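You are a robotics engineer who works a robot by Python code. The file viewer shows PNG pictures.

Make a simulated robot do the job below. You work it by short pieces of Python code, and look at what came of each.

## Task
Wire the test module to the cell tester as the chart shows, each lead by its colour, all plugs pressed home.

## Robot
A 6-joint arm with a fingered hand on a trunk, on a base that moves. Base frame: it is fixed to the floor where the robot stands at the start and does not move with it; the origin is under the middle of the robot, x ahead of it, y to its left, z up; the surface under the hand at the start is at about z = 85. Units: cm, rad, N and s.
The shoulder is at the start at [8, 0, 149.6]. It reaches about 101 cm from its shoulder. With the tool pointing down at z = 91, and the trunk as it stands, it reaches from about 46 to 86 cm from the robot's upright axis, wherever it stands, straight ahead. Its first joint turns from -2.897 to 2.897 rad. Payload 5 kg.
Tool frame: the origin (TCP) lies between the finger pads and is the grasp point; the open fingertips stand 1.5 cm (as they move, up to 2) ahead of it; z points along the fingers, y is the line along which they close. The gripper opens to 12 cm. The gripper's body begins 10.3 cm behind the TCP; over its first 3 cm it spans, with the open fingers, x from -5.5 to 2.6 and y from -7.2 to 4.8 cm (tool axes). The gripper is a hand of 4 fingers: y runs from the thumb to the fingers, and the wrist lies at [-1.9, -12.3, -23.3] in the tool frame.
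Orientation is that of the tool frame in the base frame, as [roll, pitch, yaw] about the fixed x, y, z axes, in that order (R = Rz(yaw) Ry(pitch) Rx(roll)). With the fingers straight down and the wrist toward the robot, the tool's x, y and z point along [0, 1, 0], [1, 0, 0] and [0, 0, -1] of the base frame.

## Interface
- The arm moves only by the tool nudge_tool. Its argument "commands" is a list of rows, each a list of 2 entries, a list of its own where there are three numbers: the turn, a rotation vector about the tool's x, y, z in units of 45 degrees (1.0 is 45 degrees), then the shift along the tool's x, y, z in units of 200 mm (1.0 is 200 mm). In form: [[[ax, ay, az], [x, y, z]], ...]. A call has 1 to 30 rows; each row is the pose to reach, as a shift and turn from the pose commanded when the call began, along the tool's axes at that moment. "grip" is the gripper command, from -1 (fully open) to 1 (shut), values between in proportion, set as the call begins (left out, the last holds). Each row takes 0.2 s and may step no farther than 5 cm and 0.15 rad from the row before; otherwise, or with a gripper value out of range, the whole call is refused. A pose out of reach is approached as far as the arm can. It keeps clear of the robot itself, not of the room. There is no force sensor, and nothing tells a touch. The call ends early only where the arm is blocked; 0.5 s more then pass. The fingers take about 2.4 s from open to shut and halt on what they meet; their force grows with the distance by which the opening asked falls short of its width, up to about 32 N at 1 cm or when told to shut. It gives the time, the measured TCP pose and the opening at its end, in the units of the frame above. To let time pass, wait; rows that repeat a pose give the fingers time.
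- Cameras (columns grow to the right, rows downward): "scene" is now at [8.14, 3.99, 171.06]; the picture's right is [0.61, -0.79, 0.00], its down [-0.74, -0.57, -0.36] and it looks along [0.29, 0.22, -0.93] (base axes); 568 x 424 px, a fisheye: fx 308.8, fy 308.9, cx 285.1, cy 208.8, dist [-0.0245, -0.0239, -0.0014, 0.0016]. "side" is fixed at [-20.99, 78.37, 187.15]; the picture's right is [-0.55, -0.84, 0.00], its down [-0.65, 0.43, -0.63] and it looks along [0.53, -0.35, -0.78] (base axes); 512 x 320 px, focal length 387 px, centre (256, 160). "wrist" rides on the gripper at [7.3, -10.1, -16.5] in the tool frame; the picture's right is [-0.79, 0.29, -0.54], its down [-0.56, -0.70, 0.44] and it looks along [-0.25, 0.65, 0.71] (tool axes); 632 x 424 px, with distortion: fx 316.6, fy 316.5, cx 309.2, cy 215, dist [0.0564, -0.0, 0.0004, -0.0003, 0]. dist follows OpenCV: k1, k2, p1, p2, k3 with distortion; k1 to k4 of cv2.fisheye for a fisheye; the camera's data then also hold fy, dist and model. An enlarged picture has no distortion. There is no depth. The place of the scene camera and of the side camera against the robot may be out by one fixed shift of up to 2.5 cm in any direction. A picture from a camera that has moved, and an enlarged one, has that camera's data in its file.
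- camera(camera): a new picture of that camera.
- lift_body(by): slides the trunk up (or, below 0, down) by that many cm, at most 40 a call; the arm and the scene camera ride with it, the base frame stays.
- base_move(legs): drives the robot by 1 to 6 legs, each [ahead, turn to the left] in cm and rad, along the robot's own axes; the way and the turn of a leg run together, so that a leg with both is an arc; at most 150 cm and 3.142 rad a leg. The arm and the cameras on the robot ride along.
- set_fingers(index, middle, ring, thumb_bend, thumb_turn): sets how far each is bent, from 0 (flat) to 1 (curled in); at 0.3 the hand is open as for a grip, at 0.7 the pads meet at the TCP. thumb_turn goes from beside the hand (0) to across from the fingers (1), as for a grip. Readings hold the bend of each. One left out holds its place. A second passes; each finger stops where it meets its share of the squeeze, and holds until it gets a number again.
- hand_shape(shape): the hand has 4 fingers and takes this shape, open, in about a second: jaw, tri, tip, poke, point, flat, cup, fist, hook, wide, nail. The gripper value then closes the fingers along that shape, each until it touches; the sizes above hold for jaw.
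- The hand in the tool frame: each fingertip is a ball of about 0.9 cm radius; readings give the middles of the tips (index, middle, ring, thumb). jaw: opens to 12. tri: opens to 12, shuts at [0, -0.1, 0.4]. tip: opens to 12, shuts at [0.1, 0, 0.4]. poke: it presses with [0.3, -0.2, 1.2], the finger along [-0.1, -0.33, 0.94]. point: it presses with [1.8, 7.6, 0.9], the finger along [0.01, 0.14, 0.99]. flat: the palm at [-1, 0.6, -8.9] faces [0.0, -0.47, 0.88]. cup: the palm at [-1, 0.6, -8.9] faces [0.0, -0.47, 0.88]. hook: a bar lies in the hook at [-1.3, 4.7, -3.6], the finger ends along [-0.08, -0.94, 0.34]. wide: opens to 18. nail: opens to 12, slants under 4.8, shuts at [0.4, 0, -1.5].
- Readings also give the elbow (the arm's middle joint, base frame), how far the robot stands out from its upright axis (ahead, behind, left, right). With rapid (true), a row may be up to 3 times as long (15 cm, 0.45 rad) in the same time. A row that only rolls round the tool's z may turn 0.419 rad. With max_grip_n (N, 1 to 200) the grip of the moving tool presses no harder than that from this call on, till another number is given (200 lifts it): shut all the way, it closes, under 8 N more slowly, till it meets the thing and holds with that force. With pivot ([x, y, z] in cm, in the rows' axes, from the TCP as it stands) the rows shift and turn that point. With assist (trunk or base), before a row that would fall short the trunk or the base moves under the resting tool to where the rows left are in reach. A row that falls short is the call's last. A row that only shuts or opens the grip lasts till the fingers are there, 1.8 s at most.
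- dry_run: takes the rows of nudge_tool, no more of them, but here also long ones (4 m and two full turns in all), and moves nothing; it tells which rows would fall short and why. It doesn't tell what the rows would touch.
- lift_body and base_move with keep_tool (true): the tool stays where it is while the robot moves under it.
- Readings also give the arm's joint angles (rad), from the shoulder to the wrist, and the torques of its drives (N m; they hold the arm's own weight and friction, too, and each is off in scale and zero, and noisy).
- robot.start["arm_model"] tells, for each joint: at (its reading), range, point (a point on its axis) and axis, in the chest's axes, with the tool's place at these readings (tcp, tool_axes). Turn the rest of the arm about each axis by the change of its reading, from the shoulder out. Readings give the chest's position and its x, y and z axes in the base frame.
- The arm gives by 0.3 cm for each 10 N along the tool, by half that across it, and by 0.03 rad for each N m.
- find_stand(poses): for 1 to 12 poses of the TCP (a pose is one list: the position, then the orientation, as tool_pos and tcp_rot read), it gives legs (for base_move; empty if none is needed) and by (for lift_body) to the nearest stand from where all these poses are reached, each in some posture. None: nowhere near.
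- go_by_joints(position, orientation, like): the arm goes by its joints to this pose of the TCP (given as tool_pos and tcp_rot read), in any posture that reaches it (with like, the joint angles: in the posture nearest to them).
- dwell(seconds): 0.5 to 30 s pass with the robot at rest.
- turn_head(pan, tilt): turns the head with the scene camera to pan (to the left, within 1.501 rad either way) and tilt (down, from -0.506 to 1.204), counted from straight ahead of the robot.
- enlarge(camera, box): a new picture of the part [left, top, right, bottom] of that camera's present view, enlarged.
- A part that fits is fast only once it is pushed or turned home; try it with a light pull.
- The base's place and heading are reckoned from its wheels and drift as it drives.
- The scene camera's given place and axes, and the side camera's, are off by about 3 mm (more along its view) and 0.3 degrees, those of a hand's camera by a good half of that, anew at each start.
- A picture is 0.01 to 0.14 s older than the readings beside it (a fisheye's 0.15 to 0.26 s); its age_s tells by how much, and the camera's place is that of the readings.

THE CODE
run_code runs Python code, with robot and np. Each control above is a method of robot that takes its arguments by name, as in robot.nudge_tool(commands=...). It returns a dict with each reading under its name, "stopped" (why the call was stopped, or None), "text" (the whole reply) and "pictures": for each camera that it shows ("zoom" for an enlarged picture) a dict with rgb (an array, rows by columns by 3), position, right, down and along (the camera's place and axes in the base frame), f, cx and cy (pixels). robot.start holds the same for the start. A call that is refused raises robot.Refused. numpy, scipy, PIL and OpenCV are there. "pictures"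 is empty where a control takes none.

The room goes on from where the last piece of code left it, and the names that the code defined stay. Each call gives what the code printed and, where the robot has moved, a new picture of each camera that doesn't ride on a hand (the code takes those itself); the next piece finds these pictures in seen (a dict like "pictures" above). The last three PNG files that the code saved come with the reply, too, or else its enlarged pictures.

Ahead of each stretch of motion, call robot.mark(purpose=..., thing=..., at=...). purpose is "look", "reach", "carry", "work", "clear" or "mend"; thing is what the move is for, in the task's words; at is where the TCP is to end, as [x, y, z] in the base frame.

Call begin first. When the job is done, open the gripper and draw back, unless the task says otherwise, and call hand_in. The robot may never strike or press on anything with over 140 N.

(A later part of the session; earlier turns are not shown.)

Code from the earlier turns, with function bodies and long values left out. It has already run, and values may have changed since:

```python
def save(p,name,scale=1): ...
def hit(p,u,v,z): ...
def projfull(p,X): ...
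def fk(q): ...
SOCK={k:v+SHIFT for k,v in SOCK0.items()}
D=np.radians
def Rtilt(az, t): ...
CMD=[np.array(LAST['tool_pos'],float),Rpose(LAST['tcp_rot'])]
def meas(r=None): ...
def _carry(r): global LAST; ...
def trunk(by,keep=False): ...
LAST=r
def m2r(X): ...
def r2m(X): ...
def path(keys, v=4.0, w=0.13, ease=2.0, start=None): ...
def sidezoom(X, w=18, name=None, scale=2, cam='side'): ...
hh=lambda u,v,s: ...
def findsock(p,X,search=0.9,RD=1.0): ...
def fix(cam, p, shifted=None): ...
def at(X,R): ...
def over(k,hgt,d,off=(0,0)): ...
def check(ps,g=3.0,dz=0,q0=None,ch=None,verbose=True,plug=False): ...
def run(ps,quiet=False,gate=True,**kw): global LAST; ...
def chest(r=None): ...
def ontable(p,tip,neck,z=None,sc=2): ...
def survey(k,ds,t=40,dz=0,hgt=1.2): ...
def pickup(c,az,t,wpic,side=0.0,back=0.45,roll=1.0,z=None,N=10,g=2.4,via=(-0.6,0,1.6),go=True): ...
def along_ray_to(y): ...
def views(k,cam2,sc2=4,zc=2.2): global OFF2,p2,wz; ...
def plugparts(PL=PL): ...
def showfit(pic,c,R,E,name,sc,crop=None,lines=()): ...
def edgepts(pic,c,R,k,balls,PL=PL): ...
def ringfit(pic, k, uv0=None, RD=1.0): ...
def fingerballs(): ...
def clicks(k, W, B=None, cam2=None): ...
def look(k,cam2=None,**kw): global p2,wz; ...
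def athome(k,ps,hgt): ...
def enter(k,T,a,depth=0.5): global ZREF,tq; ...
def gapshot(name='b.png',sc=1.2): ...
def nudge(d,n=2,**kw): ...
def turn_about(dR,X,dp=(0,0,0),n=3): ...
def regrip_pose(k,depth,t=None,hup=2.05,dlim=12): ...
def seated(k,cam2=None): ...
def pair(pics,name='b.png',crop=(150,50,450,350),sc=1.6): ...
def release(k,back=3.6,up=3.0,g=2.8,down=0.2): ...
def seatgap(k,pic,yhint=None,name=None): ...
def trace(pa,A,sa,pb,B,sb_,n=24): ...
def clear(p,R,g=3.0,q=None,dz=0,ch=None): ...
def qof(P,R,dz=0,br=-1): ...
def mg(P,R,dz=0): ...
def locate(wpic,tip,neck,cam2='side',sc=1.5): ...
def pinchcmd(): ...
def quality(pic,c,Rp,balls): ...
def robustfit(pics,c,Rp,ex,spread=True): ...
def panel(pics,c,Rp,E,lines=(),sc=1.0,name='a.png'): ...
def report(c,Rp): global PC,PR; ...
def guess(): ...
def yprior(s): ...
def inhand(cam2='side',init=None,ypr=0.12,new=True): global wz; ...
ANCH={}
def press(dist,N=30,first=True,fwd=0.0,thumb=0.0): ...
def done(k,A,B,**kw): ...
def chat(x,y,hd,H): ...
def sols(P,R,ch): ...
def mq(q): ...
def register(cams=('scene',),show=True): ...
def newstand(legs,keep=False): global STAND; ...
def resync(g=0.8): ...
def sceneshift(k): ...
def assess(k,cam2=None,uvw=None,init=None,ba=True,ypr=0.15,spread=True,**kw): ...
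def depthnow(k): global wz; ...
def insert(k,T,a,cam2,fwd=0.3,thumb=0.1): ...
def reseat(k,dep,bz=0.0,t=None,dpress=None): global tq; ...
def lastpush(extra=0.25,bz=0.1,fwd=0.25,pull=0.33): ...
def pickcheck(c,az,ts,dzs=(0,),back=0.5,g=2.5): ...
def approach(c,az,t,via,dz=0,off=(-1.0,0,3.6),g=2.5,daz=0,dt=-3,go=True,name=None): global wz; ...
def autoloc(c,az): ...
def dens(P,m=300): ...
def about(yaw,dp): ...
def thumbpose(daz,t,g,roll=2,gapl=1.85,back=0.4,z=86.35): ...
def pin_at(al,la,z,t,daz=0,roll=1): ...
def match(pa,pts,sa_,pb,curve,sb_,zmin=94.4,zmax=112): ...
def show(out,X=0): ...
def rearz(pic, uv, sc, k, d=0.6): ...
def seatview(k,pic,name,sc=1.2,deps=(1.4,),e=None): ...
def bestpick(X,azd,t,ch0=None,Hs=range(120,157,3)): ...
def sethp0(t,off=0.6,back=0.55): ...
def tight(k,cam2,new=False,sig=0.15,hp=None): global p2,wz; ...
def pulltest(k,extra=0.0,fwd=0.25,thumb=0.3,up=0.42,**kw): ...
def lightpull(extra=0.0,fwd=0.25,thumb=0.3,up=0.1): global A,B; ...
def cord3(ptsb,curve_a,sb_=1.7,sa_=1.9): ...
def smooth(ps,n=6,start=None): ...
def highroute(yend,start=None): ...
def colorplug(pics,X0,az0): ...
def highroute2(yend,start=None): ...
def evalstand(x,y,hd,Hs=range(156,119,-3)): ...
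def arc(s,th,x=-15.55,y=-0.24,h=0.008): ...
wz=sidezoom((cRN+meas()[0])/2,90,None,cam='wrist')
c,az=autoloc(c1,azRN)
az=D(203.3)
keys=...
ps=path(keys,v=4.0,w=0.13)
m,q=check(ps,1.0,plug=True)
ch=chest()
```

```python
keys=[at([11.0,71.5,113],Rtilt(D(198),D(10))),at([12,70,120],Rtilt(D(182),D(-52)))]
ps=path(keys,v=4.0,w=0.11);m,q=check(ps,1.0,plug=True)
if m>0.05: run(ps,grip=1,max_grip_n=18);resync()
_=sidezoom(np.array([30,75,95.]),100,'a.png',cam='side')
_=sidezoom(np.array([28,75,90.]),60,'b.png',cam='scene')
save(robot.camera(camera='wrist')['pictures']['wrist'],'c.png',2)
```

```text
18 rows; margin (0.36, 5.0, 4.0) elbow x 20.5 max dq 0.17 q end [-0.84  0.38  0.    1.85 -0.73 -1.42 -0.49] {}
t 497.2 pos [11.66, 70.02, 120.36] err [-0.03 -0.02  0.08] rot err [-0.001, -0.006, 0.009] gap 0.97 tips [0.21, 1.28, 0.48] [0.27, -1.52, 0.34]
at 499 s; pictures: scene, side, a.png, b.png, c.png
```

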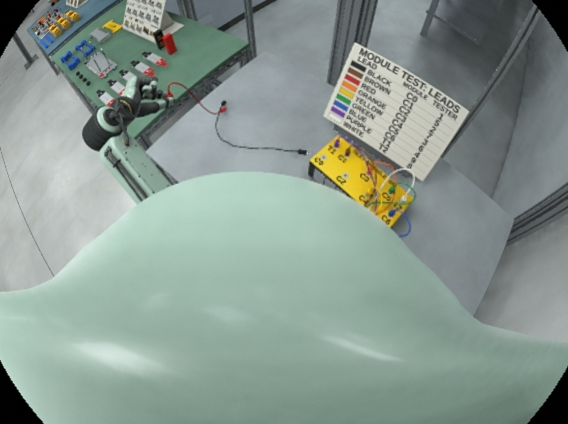

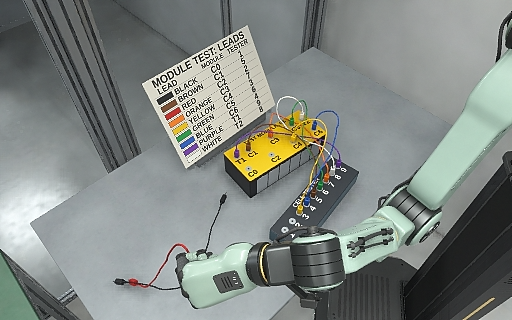

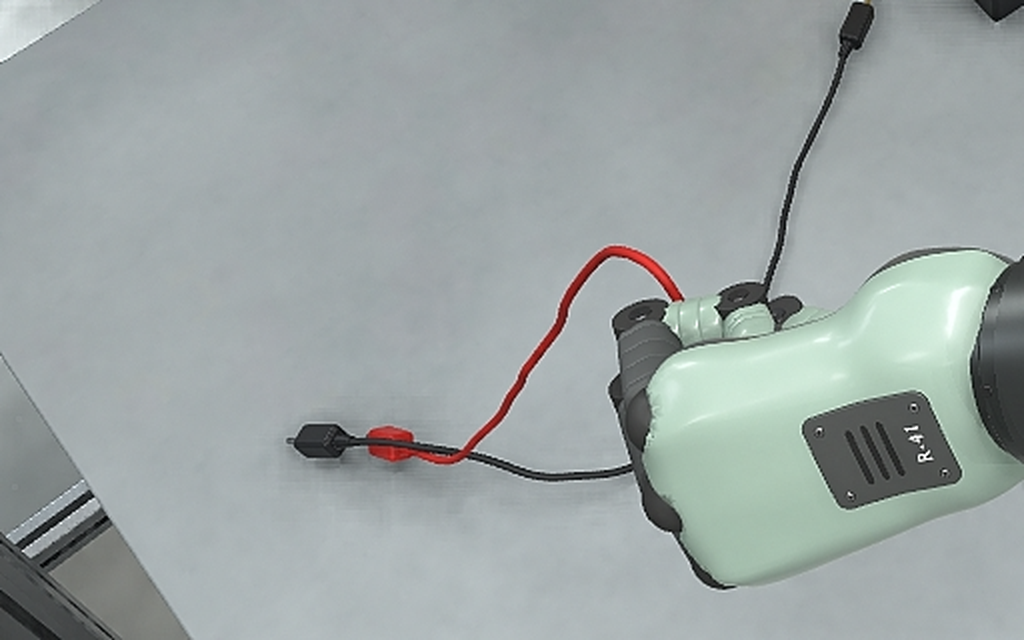

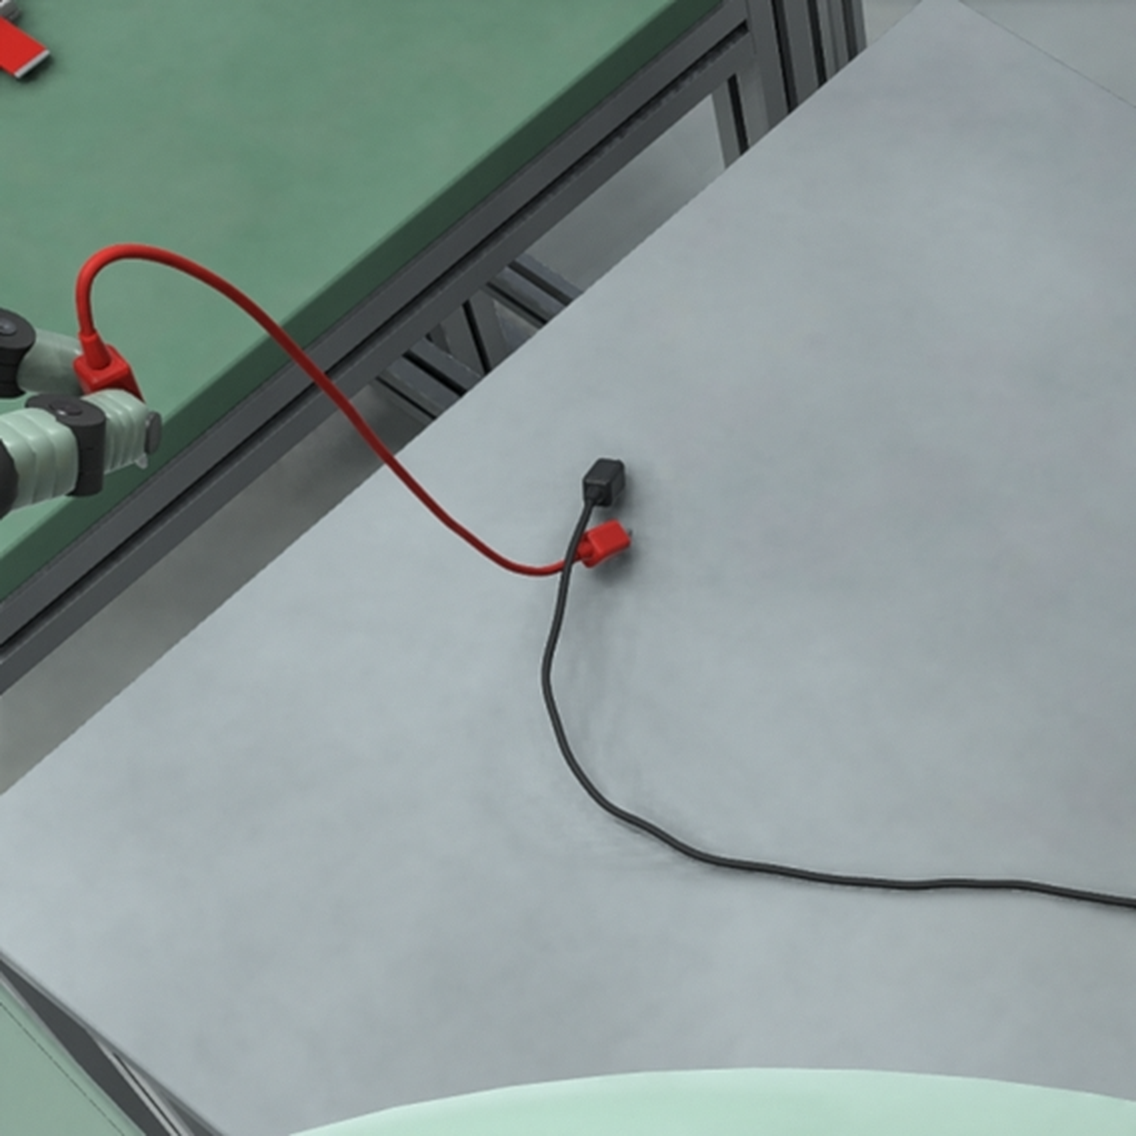

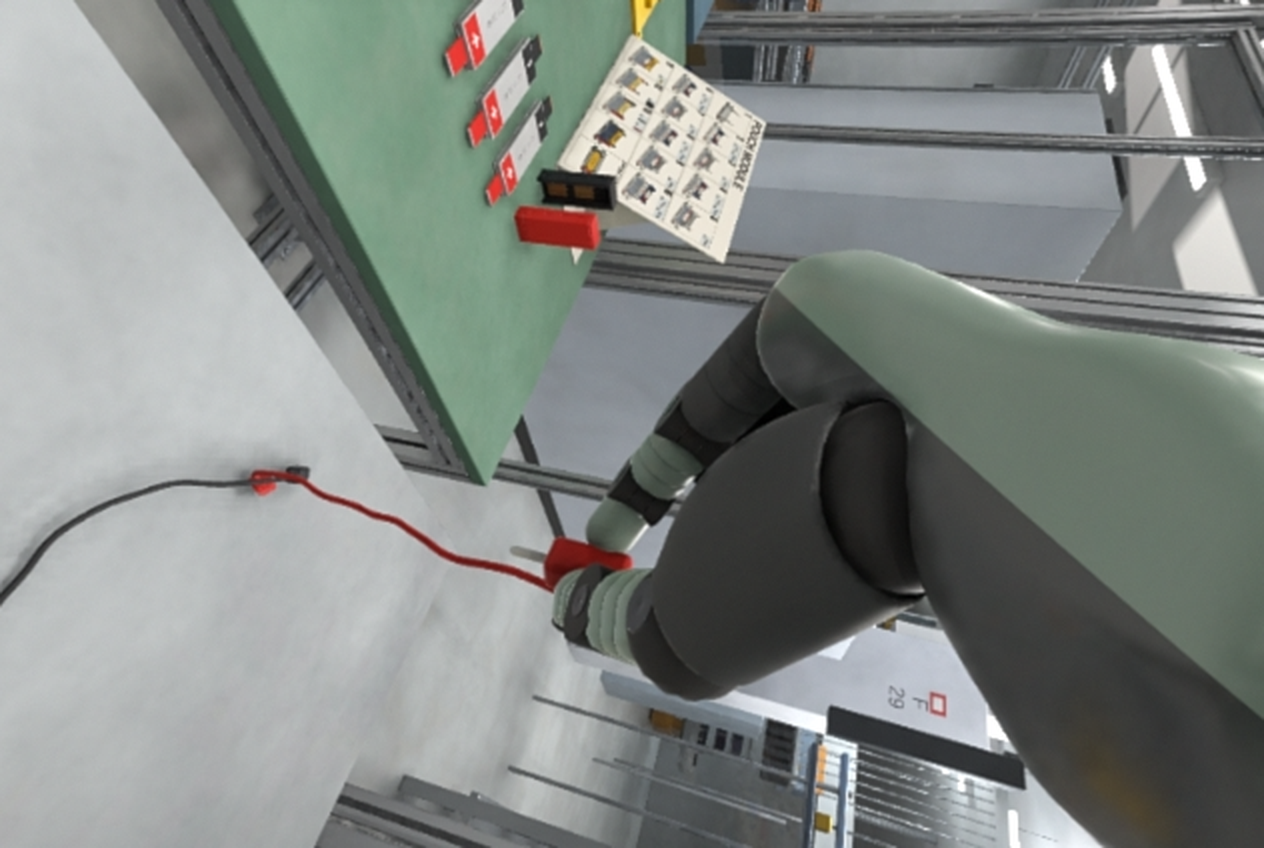

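```python
sc0=robot.start['pictures']['scene']
print(sc0['position'],sc0['along'],robot.start['chest position'])
edge=np.array([(0,178),(25,173),(80,192),(130,213),(190,227),(250,218),(330,209),(400,219),(450,245),(490,290),(510,350)])
def visible(X,ch):
    p=dict(sc0);p['position']=np.array([9.2,3.0,21.7])
    uv=projfull(p,ch[1].T@(X-ch[0]));return np.interp(uv[0],edge[:,0],edge[:,1])-uv[1]
print('old stand',visible(SOCK['2'],chat(-15.55,-0.24,0.008,155)),visible(SOCK['9'],chat(-15.55,-0.24,0.008,155)))
for (x,y,h_) in [(-6.8,3.6,0.0),(-6.8,3.6,-0.3),(-6.8,3.6,0.3),(-10.5,1.6,0.2),(-10.5,1.8,0.0),(-15.55,-0.24,0.0)]:
    for H in (155,149,143,137):
        ch=chat(x,y,h_,H);o=[]
        for k in ('2','1','C2','C0'):
            P,R=over(k,0,D(-52 if k.isdigit() else -60));qq=[q for q in sols(P,R,ch) if q[5]<0]
            o.append((k,round(float(mq(qq[0])),2) if qq else None,int(visible(m2r(SOCK[k]),ch))))
        print((x,y,h_),H,o)
pB=sidezoom(np.array([31,84,86.]),40,'a.png',cam='side')
```

```text
[  8.14   3.99 171.06] [ 0.29  0.22 -0.93] [0.04, 0.22, 149.51]
old stand 38.56149769394622 4.585875546754238
(-6.8, 3.6, 0.0) 155 [('2', 0.23, 12), ('1', 0.22, 17), ('C2', 0.34, 46), ('C0', 0.43, 63)]
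(-6.8, 3.6, 0.0) 149 [('2', 0.23, 20), ('1', 0.22, 25), ('C2', 0.35, 56), ('C0', 0.43, 73)]
(-6.8, 3.6, 0.0) 143 [('2', 0.18, 29), ('1', 0.17, 35), ('C2', 0.37, 67), ('C0', 0.42, 85)]
(-6.8, 3.6, 0.0) 137 [('2', 0.11, 40), ('1', 0.1, 46), ('C2', 0.38, 80), ('C0', 0.34, 98)]
(-6.8, 3.6, -0.3) 155 [('2', 0.15, 3), ('1', 0.11, 5), ('C2', 0.3, 53), ('C0', 0.3, 63)]
(-6.8, 3.6, -0.3) 149 [('2', 0.16, 11), ('1', 0.11, 11), ('C2', 0.3, 63), ('C0', 0.3, 74)]
(-6.8, 3.6, -0.3) 143 [('2', 0.15, 19), ('1', 0.11, 17), ('C2', 0.31, 75), ('C0', 0.3, 86)]
(-6.8, 3.6, -0.3) 137 [('2', 0.12, 27), ('1', 0.09, 24), ('C2', 0.32, 88), ('C0', 0.31, 99)]
(-6.8, 3.6, 0.3) 155 [('2', 0.26, 9), ('1', 0.29, 17), ('C2', 0.35, 31), ('C0', 0.51, 49)]
(-6.8, 3.6, 0.3) 149 [('2', 0.26, 17), ('1', 0.24, 25), ('C2', 0.36, 41), ('C0', 0.52, 59)]
(-6.8, 3.6, 0.3) 143 [('2', 0.18, 26), ('1', 0.17, 35), ('C2', 0.4, 52), ('C0', 0.44, 71)]
(-6.8, 3.6, 0.3) 137 [('2', 0.11, 37), ('1', 0.1, 46), ('C2', 0.4, 65), ('C0', 0.35, 84)]
(-10.5, 1.6, 0.2) 155 [('2', 0.29, 23), ('1', 0.31, 29), ('C2', 0.45, 47), ('C0', 0.58, 64)]
(-10.5, 1.6, 0.2) 149 [('2', 0.28, 31), ('1', 0.3, 38), ('C2', 0.46, 58), ('C0', 0.58, 75)]
(-10.5, 1.6, 0.2) 143 [('2', 0.26, 41), ('1', 0.25, 48), ('C2', 0.49, 70), ('C0', 0.49, 86)]
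(-10.5, 1.6, 0.2) 137 [('2', 0.19, 52), ('1', 0.17, 60), ('C2', 0.44, 83), ('C0', 0.41, 99)]
(-10.5, 1.8, 0.0) 155 [('2', 0.25, 23), ('1', 0.25, 28), ('C2', 0.42, 57), ('C0', 0.51, 73)]
(-10.5, 1.8, 0.0) 149 [('2', 0.25, 32), ('1', 0.25, 37), ('C2', 0.42, 67), ('C0', 0.5, 84)]
(-10.5, 1.8, 0.0) 143 [('2', 0.25, 42), ('1', 0.25, 47), ('C2', 0.45, 79), ('C0', 0.48, 96)]
(-10.5, 1.8, 0.0) 137 [('2', 0.19, 53), ('1', 0.17, 59), ('C2', 0.43, 92), ('C0', 0.4, 109)]
(-15.55, -0.24, 0.0) 155 [('2', 0.29, 38), ('1', 0.3, 43), ('C2', 0.53, 70), ('C0', 0.62, 86)]
(-15.55, -0.24, 0.0) 149 [('2', 0.29, 47), ('1', 0.29, 52), ('C2', 0.53, 81), ('C0', 0.61, 97)]
(-15.55, -0.24, 0.0) 143 [('2', 0.29, 58), ('1', 0.3, 63), ('C2', 0.55, 93), ('C0', 0.57, 109)]
(-15.55, -0.24, 0.0) 137 [('2', 0.28, 70), ('1', 0.27, 75), ('C2', 0.51, 106), ('C0', 0.49, 123)]
at 499 s; pictures: a.png
```

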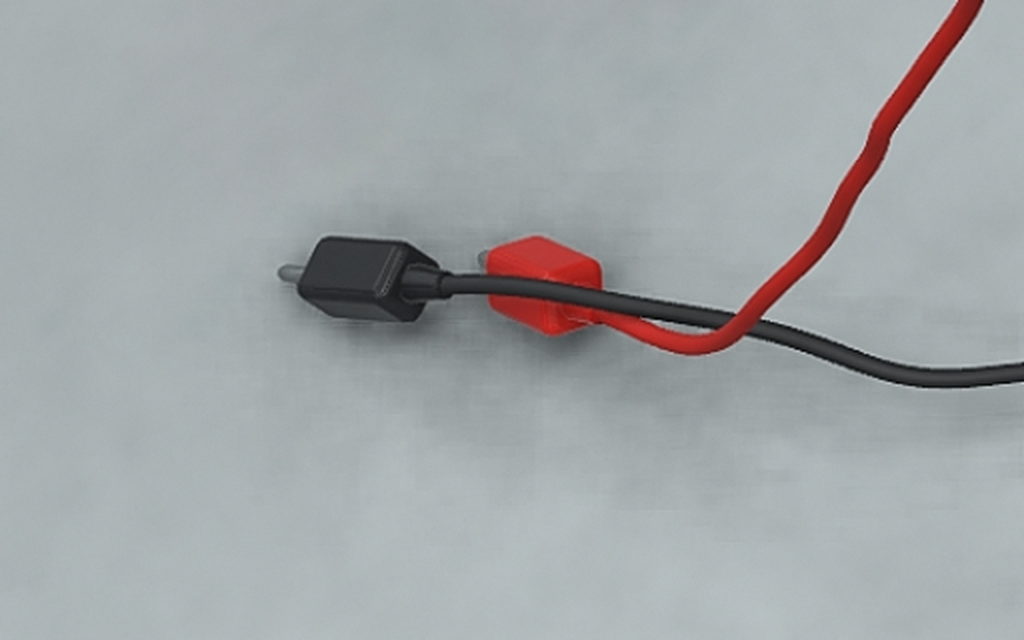

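```python
keys=[at([12.5,68,123],Rtilt(D(182),D(-52))),at([14.5,68,127.5],Rtilt(D(180),D(-52)))]
ps=path(keys,v=1.6,w=0.11);m,q=check(ps,1.0,plug=True)
if m>0.05: run(ps,grip=1,max_grip_n=18);resync()
_=sidezoom(np.array([26,75,92.]),80,'a.png',cam='side')
_=sidezoom(np.array([24,75,90.]),60,'b.png',cam='scene')
```

```text
8 rows; margin (0.43, 5.0, 6.0) elbow x 20.3 max dq 0.04 q end [-0.8   0.46  0.    1.98 -0.71 -1.58 -0.63] {}
t 501.0 pos [14.34, 68.21, 127.63] err [ 0.15  0.16 -0.15] rot err [-0.003, 0.005, 0.002] gap 0.88 tips [0.21, 1.28, 0.48] [0.22, -1.52, 0.38]
at 502 s; pictures: scene, side, a.png, b.png
```

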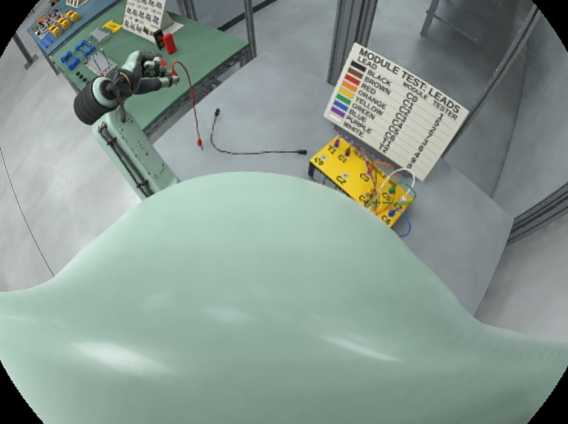

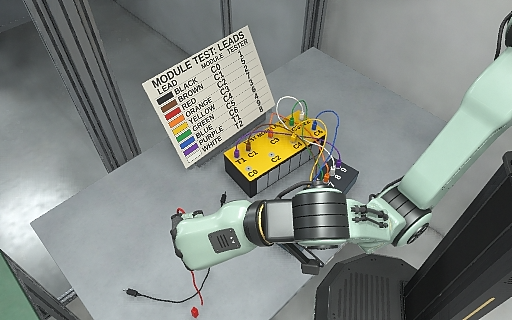

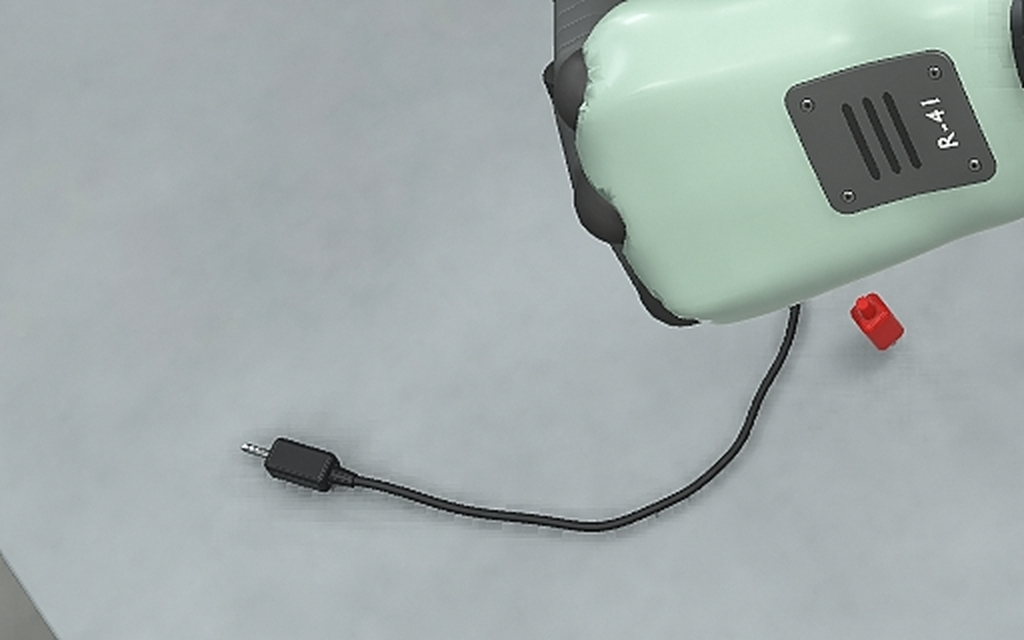

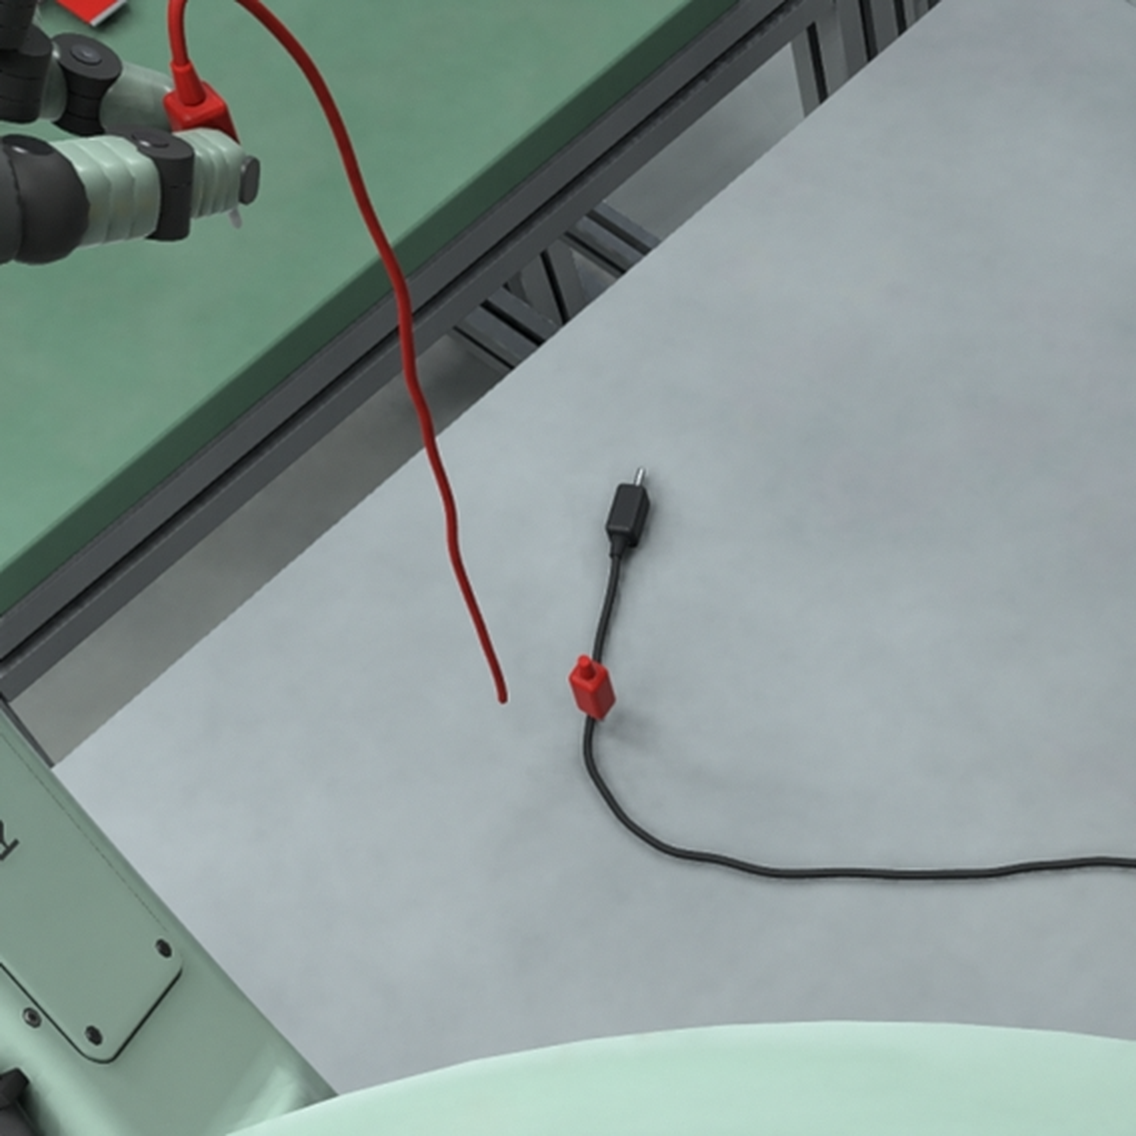

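```python
p_=sidezoom(np.array([24,75,90.]),60,'b.png',cam='scene');f=fix('scene',p_)
cKB,azKB=ontable(f,(642,468),(616,556))
for uv in [(600,640),(588,750),(620,815),(680,855),(780,873),(900,875),(1000,872),(1130,862)]: print(hit(f,*hh(*uv,2),85.1).round(1),end=' ')
print()
for i in range(8):
    p=robot.camera(camera='scene')['pictures']['scene'];im=p['rgb'].astype(int)[125:175,170:240];mk=(im[...,0]-im[...,1]>60)
    ys,xs=np.nonzero(mk);k=ys>ys.max()-7;print(xs[k].mean().round(1)+170,ys.max()+125,end=' | ')
```

```text
centre [29.44 83.9  85.58] az 40.7 len 5.07
[24.5 79.4 85.1] [20.7 74.9 85.1] [19.8 71.2 85.1] [20.6 67.9 85.1] [23.4 64.3 85.1] [27.3 60.8 85.1] [30.7 58.1 85.1] [35.3 54.8 85.1] 
213.6 143 | 213.8 143 | 213.6 143 | 213.8 143 | 213.6 143 | 213.8 143 | 213.6 143 | 213.6 143 |
at 505 s; pictures: b.png
```

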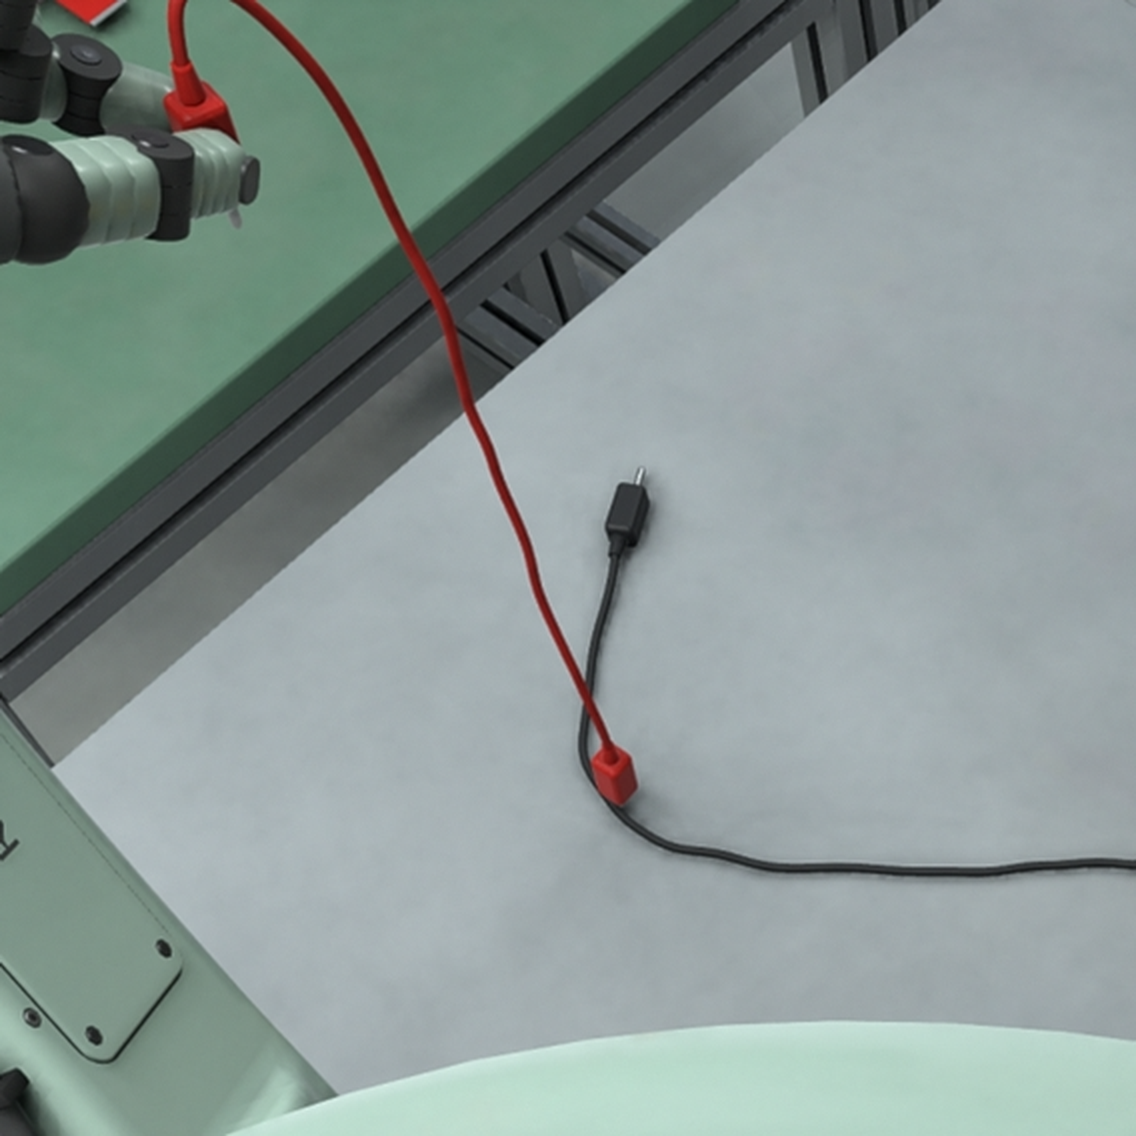

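```python
mKB=r2m(cKB)
ch=chat(-6.8,3.6,0.22,154.7);qq=[q for q in sols(*meas(),ch) if q[5]<0][0];print(qq,mq(qq))
newstand([[0,-0.585]],keep=True)
print(LAST['text'])
_=sidezoom(np.array([20,72,92.]),80,'a.png',cam='side')
```

```text
[-1.42  0.54  0.    1.83 -0.73 -1.54 -0.57] 0.351490395364243
t 510.3 stopped None pos [14.41, 68.1, 127.59] rot [3.141, 0.904, 3.133] gap 0.89 q [-1.426, 0.541, 0.0, 1.833, -0.742, -1.545, -0.559] chest [-6.72, 3.57, 154.7] base [-6.7, 4.1, 0.221]
t: 510.3
tool_pos: [14.41, 68.1, 127.59]
tcp_rot: [3.141, 0.904, 3.133]
finger_gap: 0.89
shape: tip
bend: [0.66, 1.0, 1.0, 0.67, 1.0]
fingertips: [[0.21, 1.28, 0.48], [-1.05, -0.23, -6.88], [-3.35, -0.53, -7.84], [0.22, -1.52, 0.38]]
joint angles: [-1.426, 0.541, 0.0, 1.833, -0.742, -1.545, -0.559]
joint torques: [-0.27, 23.01, 0.03, 7.28, -0.55, 2.02, 0.35]
elbow: [-0.92, 29.47, 121.87]
trunk travel left (down, up): [-82.7, 1.3]
robot x, y, heading: [-6.7, 4.1, 0.221]
stands out: [36.8, 29.6, 65.2, 33.8]
chest position: [-6.72, 3.57, 154.7]
chest axes: [[0.9757, 0.2193, 0.0001], [-0.2193, 0.9757, -0.0002], [-0.0002, 0.0001, 1.0]]
head pan, tilt: [0.052, 1.201]
at 511 s; pictures: scene, side, a.png
```

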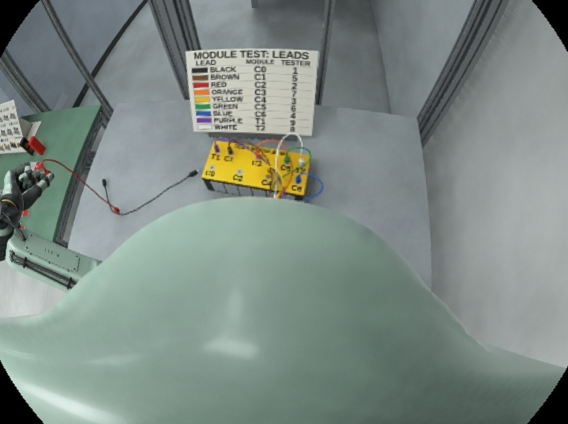

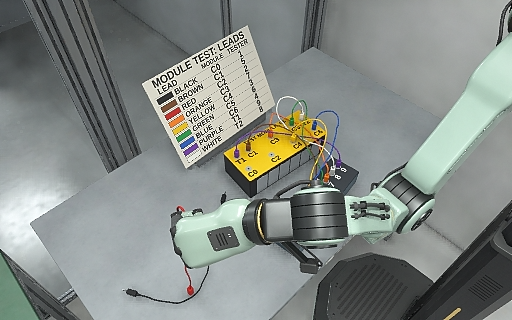

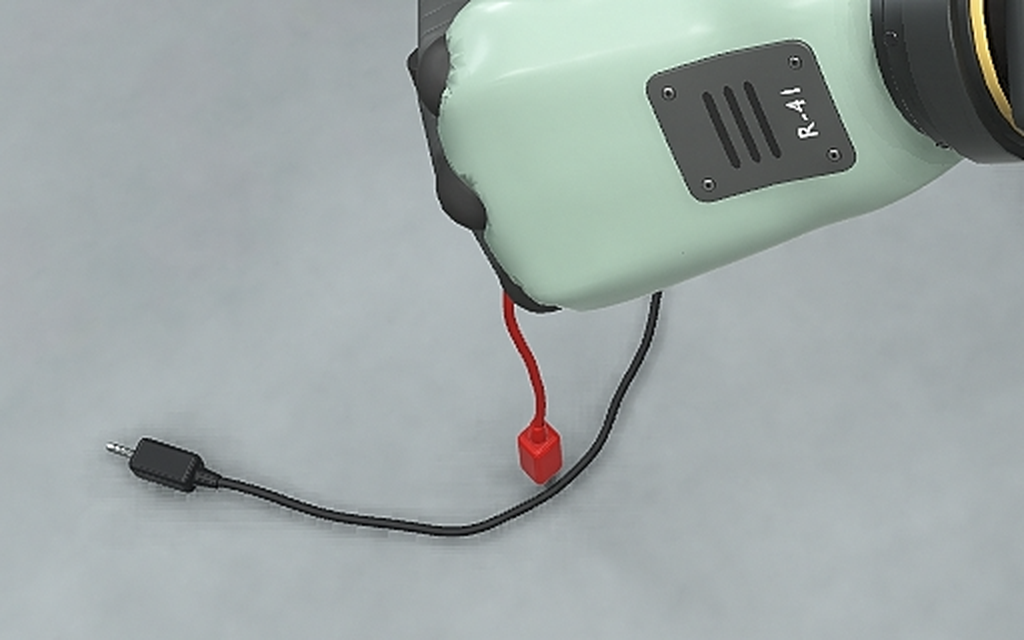

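```python
r=robot.turn_head(pan=0.7,tilt=1.2);_carry(r)
f=fix('scene',sidezoom(m2r([30,37,92]),66,'b.png',cam='scene'))
for k in ('C2','C0','2','1'):
    X,s=findsock(f,m2r(SOCK[k]),1.3);print(k,X-m2r(SOCK[k]),s)
pa=sidezoom(np.array([20.5,71.5,87.]),30,'a.png',cam='side');pc=sidezoom(np.array([20.5,71.5,87.]),24,'c.png',cam='scene')
```

```text
C2 [-0.13  0.08  0.  ] 0.953216552734375
C0 [-0.11  0.08  0.  ] 0.9496291875839233
2 [-0.13  0.09  0.  ] 0.9621886610984802
1 [-0.13  0.09  0.  ] 0.9626726508140564
at 512 s; pictures: scene, side, b.png, a.png, c.png
```

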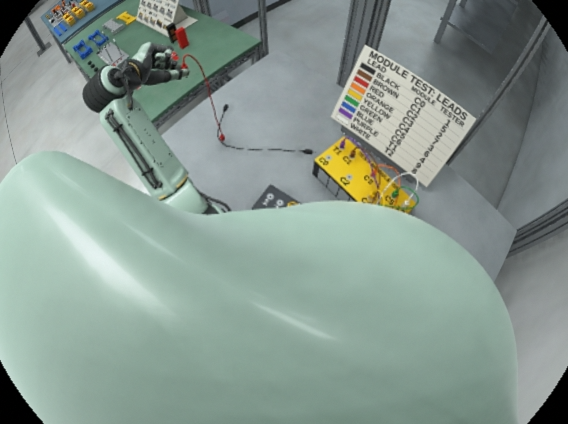

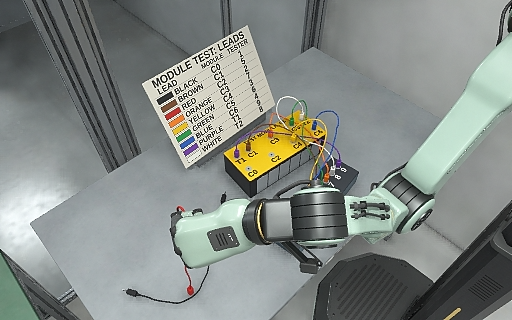

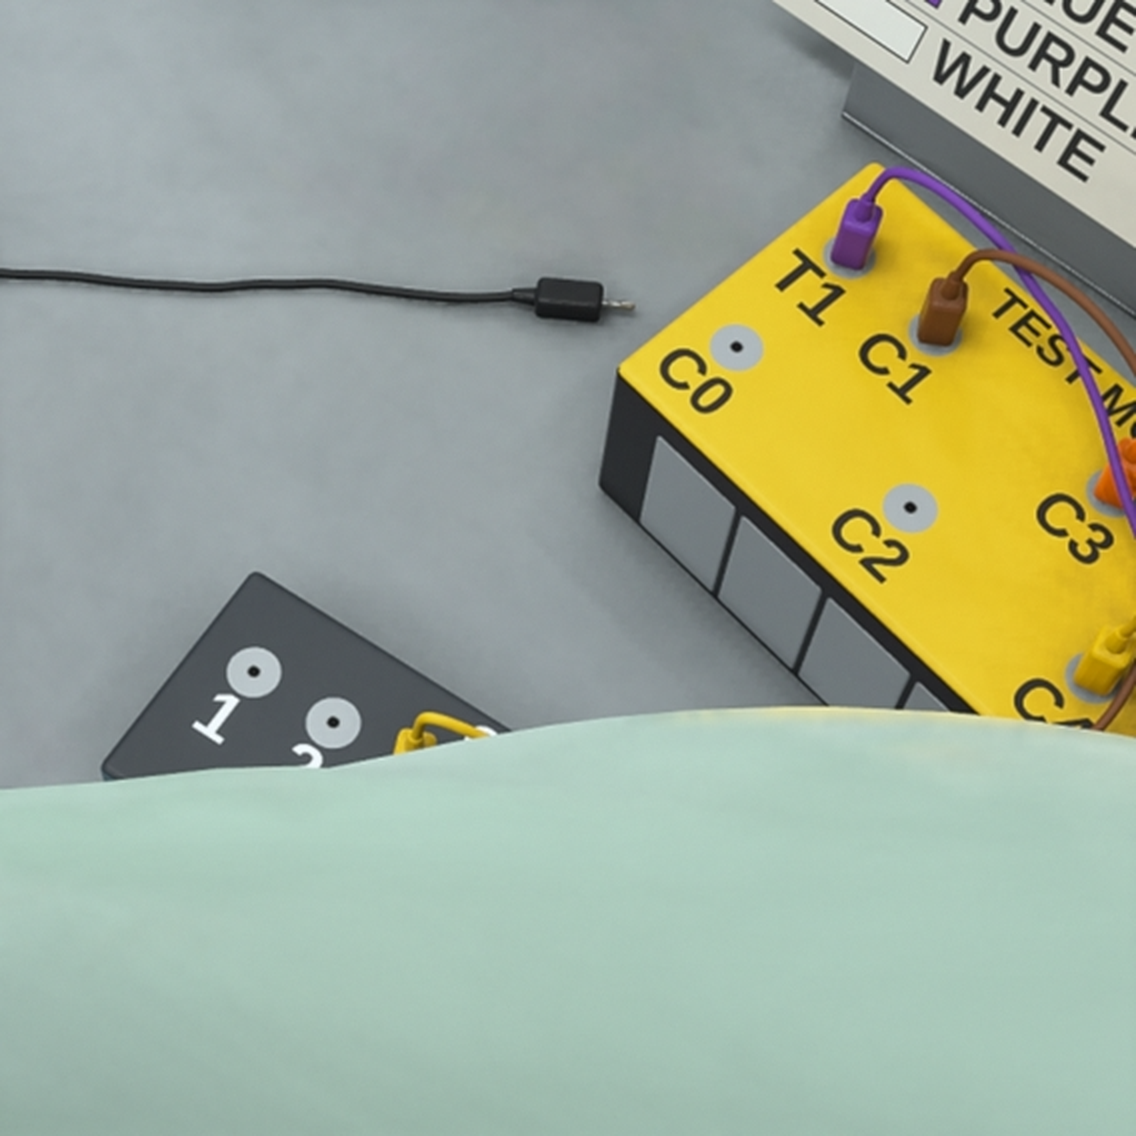

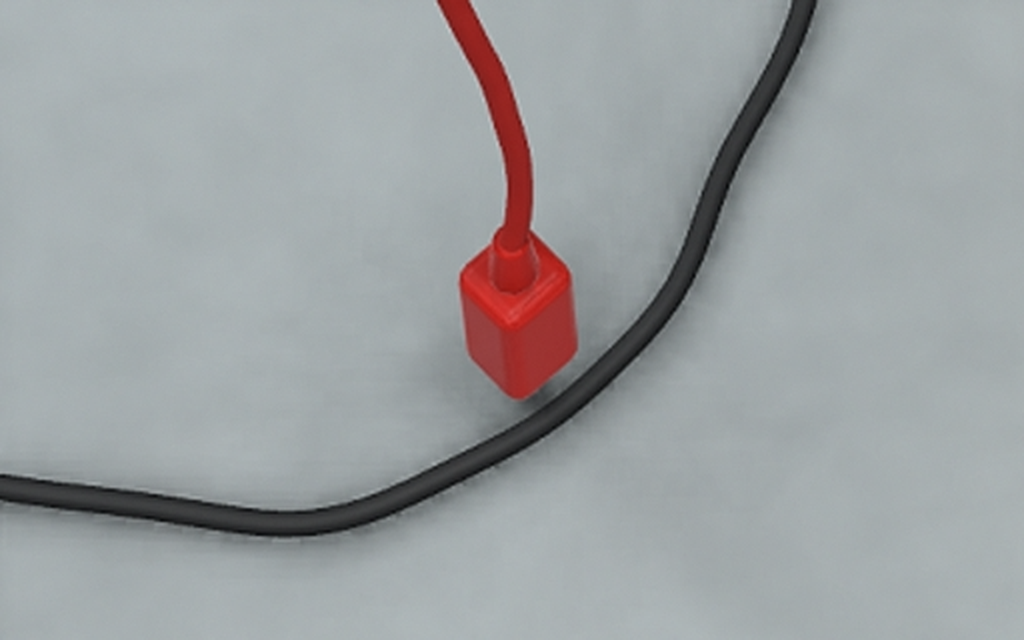

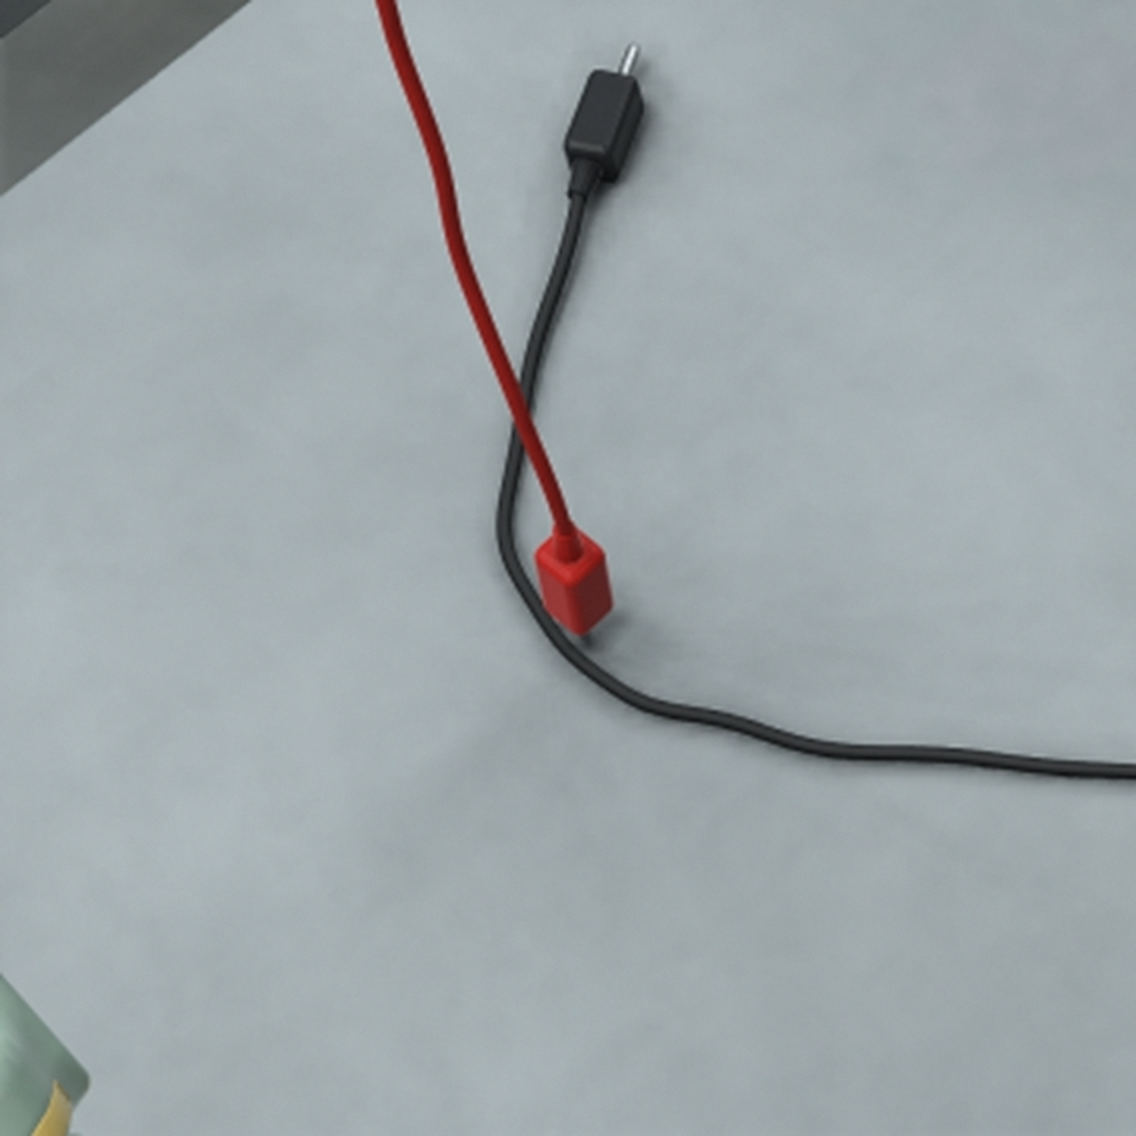

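```python
ANCH['scene']=np.array([0.13,-0.09,0]);resync()
inhand('scene');dd=D(-52)
```

```text
edge fit: n [77, 70] inliers 0.91 sd tip [0.02 0.01 0.01]
centre [ 15.16  67.96 126.71] elev -85.0
t_eff 33.3 skew 1.2 pinch in plug [-0.4   0.   -0.56] tip [ 2.58 -0.09  2.66]
at 512 s; pictures: a.png
```

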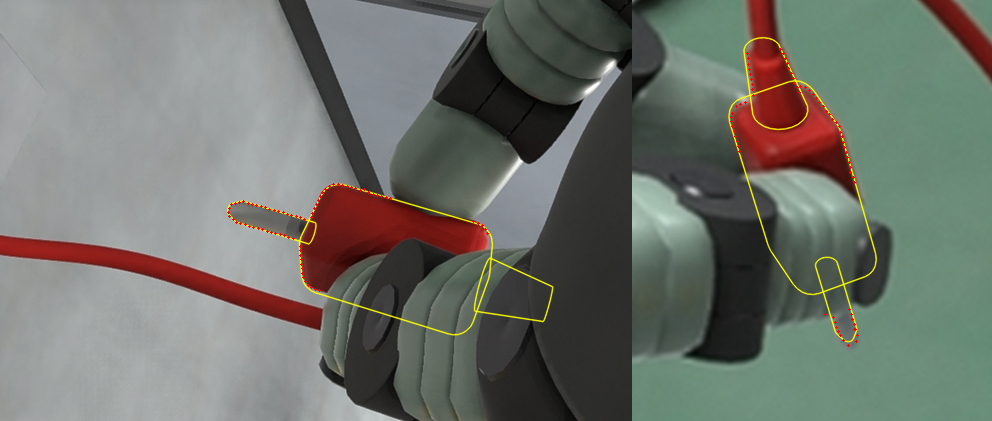

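```python
survey('2',(-40,-46,-52,-58,-64),t=33)
p0=CMD[0].copy();Rn=CMD[1].copy()
k1=[(p0+[-0.3,0.1,1.5],Rn),(p0+[-8.0,2.6,1.7],Rtilt(D(180),D(-52)))]
pA=path(k1,v=1.6,ease=0.01)
pA+=[pA[-1]]*1
kB=[(p0+[-8,2.0,-1.0],Rtilt(D(180),D(-52))),(np.array([8,62,122.]),Rtilt(D(170),D(-54))),(np.array([12,52,113.5]),Rtilt(D(150),D(-56))),over('2',9,dd,off=(-2,3)),over('2',1.6,dd)]
pB_=path(kB[:1],v=1.2,start=pA[-1],ease=0.01);pC=path(kB[1:],v=3.6,start=pB_[-1],ease=2)
ps=smooth(pA+pB_,n=5);ps=ps[:-2]+path(kB[1:],v=3.6,start=ps[-3],ease=2)
m,q=check(ps,1.0,plug=True)
print(np.array([p for p,R in ps]).round(1).tolist())
```

```text
-40 q [-1.42 -0.06  0.    1.63 -1.12 -1.6   0.39] m 0.41 elbow 8.2 side tip/neck -1.7 -0.5 scene -0.3 1.0 {'plugs': (1.5, 'thumb0/3')}
-46 q [-1.4  -0.    0.    1.57 -1.12 -1.68  0.43] m 0.33 elbow 8.6 side tip/neck -1.7 -0.3 scene -0.2 1.0 {'plugs': (1.7, 'thumb0/3')}
-52 q [-1.38  0.05  0.    1.5  -1.11 -1.75  0.47] m 0.26 elbow 9.1 side tip/neck -1.0 -0.2 scene -0.0 1.0 {'plugs': (1.8, 'thumb0/3')}
-58 q [-1.36  0.11  0.    1.44 -1.1  -1.82  0.52] m 0.19 elbow 9.8 side tip/neck -1.0 0.1 scene 0.1 1.0 {'plugs': (1.9, 'thumb0/3')}
-64 q [-1.33  0.16  0.    1.37 -1.08 -1.88  0.57] m 0.13 elbow 10.5 side tip/neck -0.4 0.4 scene 0.2 1.0 {'plugs': (2.0, 'thumb0/3')}
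29 rows; margin (0.1, 5.0, 23.0) elbow x 7.2 max dq 0.08 q end [-1.38  0.06  0.    1.52 -1.1  -1.76  0.45] {'tester': (4.0, 'index0', 28), 'plugs': (2.1, 'thumb0/3', 28), 'pin': (1.6, 'tester', 28)}
[[14.4, 68.1, 127.9], [14.1, 68.2, 128.2], [13.5, 68.4, 128.5], [12.7, 68.7, 128.9], [11.7, 69.0, 129.2], [10.4, 69.4, 129.3], [9.0, 69.9, 129.3], [8.0, 70.2, 129.3], [7.2, 70.4, 129.1], [6.7, 70.5, 128.8], [6.4, 70.5, 128.2], [6.4, 70.3, 127.7], [6.4, 70.2, 127.1], [6.5, 69.5, 126.7], [6.9, 67.3, 125.4], [7.4, 64.4, 123.6], [8.1, 61.6, 121.7], [8.9, 59.0, 119.7], [9.9, 56.5, 117.5], [11.0, 54.1, 115.4], [12.2, 51.7, 113.2], [13.5, 49.2, 111.2], [15.1, 46.8, 109.2], [16.6, 44.6, 107.2], [18.1, 42.5, 104.9], [19.2, 40.7, 102.2], [20.1, 39.4, 99.1], [20.7, 38.6, 96.7], [20.8, 38.4, 95.9]]
at 512 s; pictures: none, as the robot has not moved
```

```python
dd=D(-49)
kB=kB[:3]+[over('2',9,D(-43),off=(-2,3)),over('2',1.6,dd)]
ps=smooth(pA+pB_,n=5);ps=ps[:-2]+path(kB[1:],v=3.4,start=ps[-3],ease=2)
m,q=check(ps,1.0,plug=True)
robot.mark(purpose='carry',thing='red plug to tester socket 2',at=over('2',0.3,dd)[0].tolist())
run(ps,grip=1,max_grip_n=18);resync()
_=sidezoom(np.array([16,62,88.]),100,'b.png',cam='side')
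T,a=look('2','scene')
```

```text
30 rows; margin (0.2, 5.0, 22.0) elbow x 7.2 max dq 0.08 q end [-1.39  0.03  0.    1.55 -1.1  -1.72  0.43] {'tester': (4.0, 'index0', 29), 'plugs': (2.1, 'thumb0/3', 29), 'pin': (1.6, 'tester', 29)}
t 518.4 pos [20.87, 38.16, 95.9] err [ 0.09 -0.19 -0.03] rot err [-0.004, -0.0, 0.008] gap 0.91 tips [0.21, 1.28, 0.48] [0.22, -1.52, 0.38]
anchor wrist [ 0.03  0.1  -0.  ] score 30 | scene [ 0.07 -0.05  0.  ] from 1 rings
edge fit: n [75, 66] inliers 0.99 sd tip [0.02 0.01 0.01]
t_eff 32.0 skew -0.4 pinch in plug [-0.39 -0.05 -0.72] tip [ 2.53 -0.09  2.73]
tip - socket [ 0.15 -0.26  1.58] tilt deg [-2.  -0.3]
at 518 s; pictures: scene, side, b.png, a.png
```

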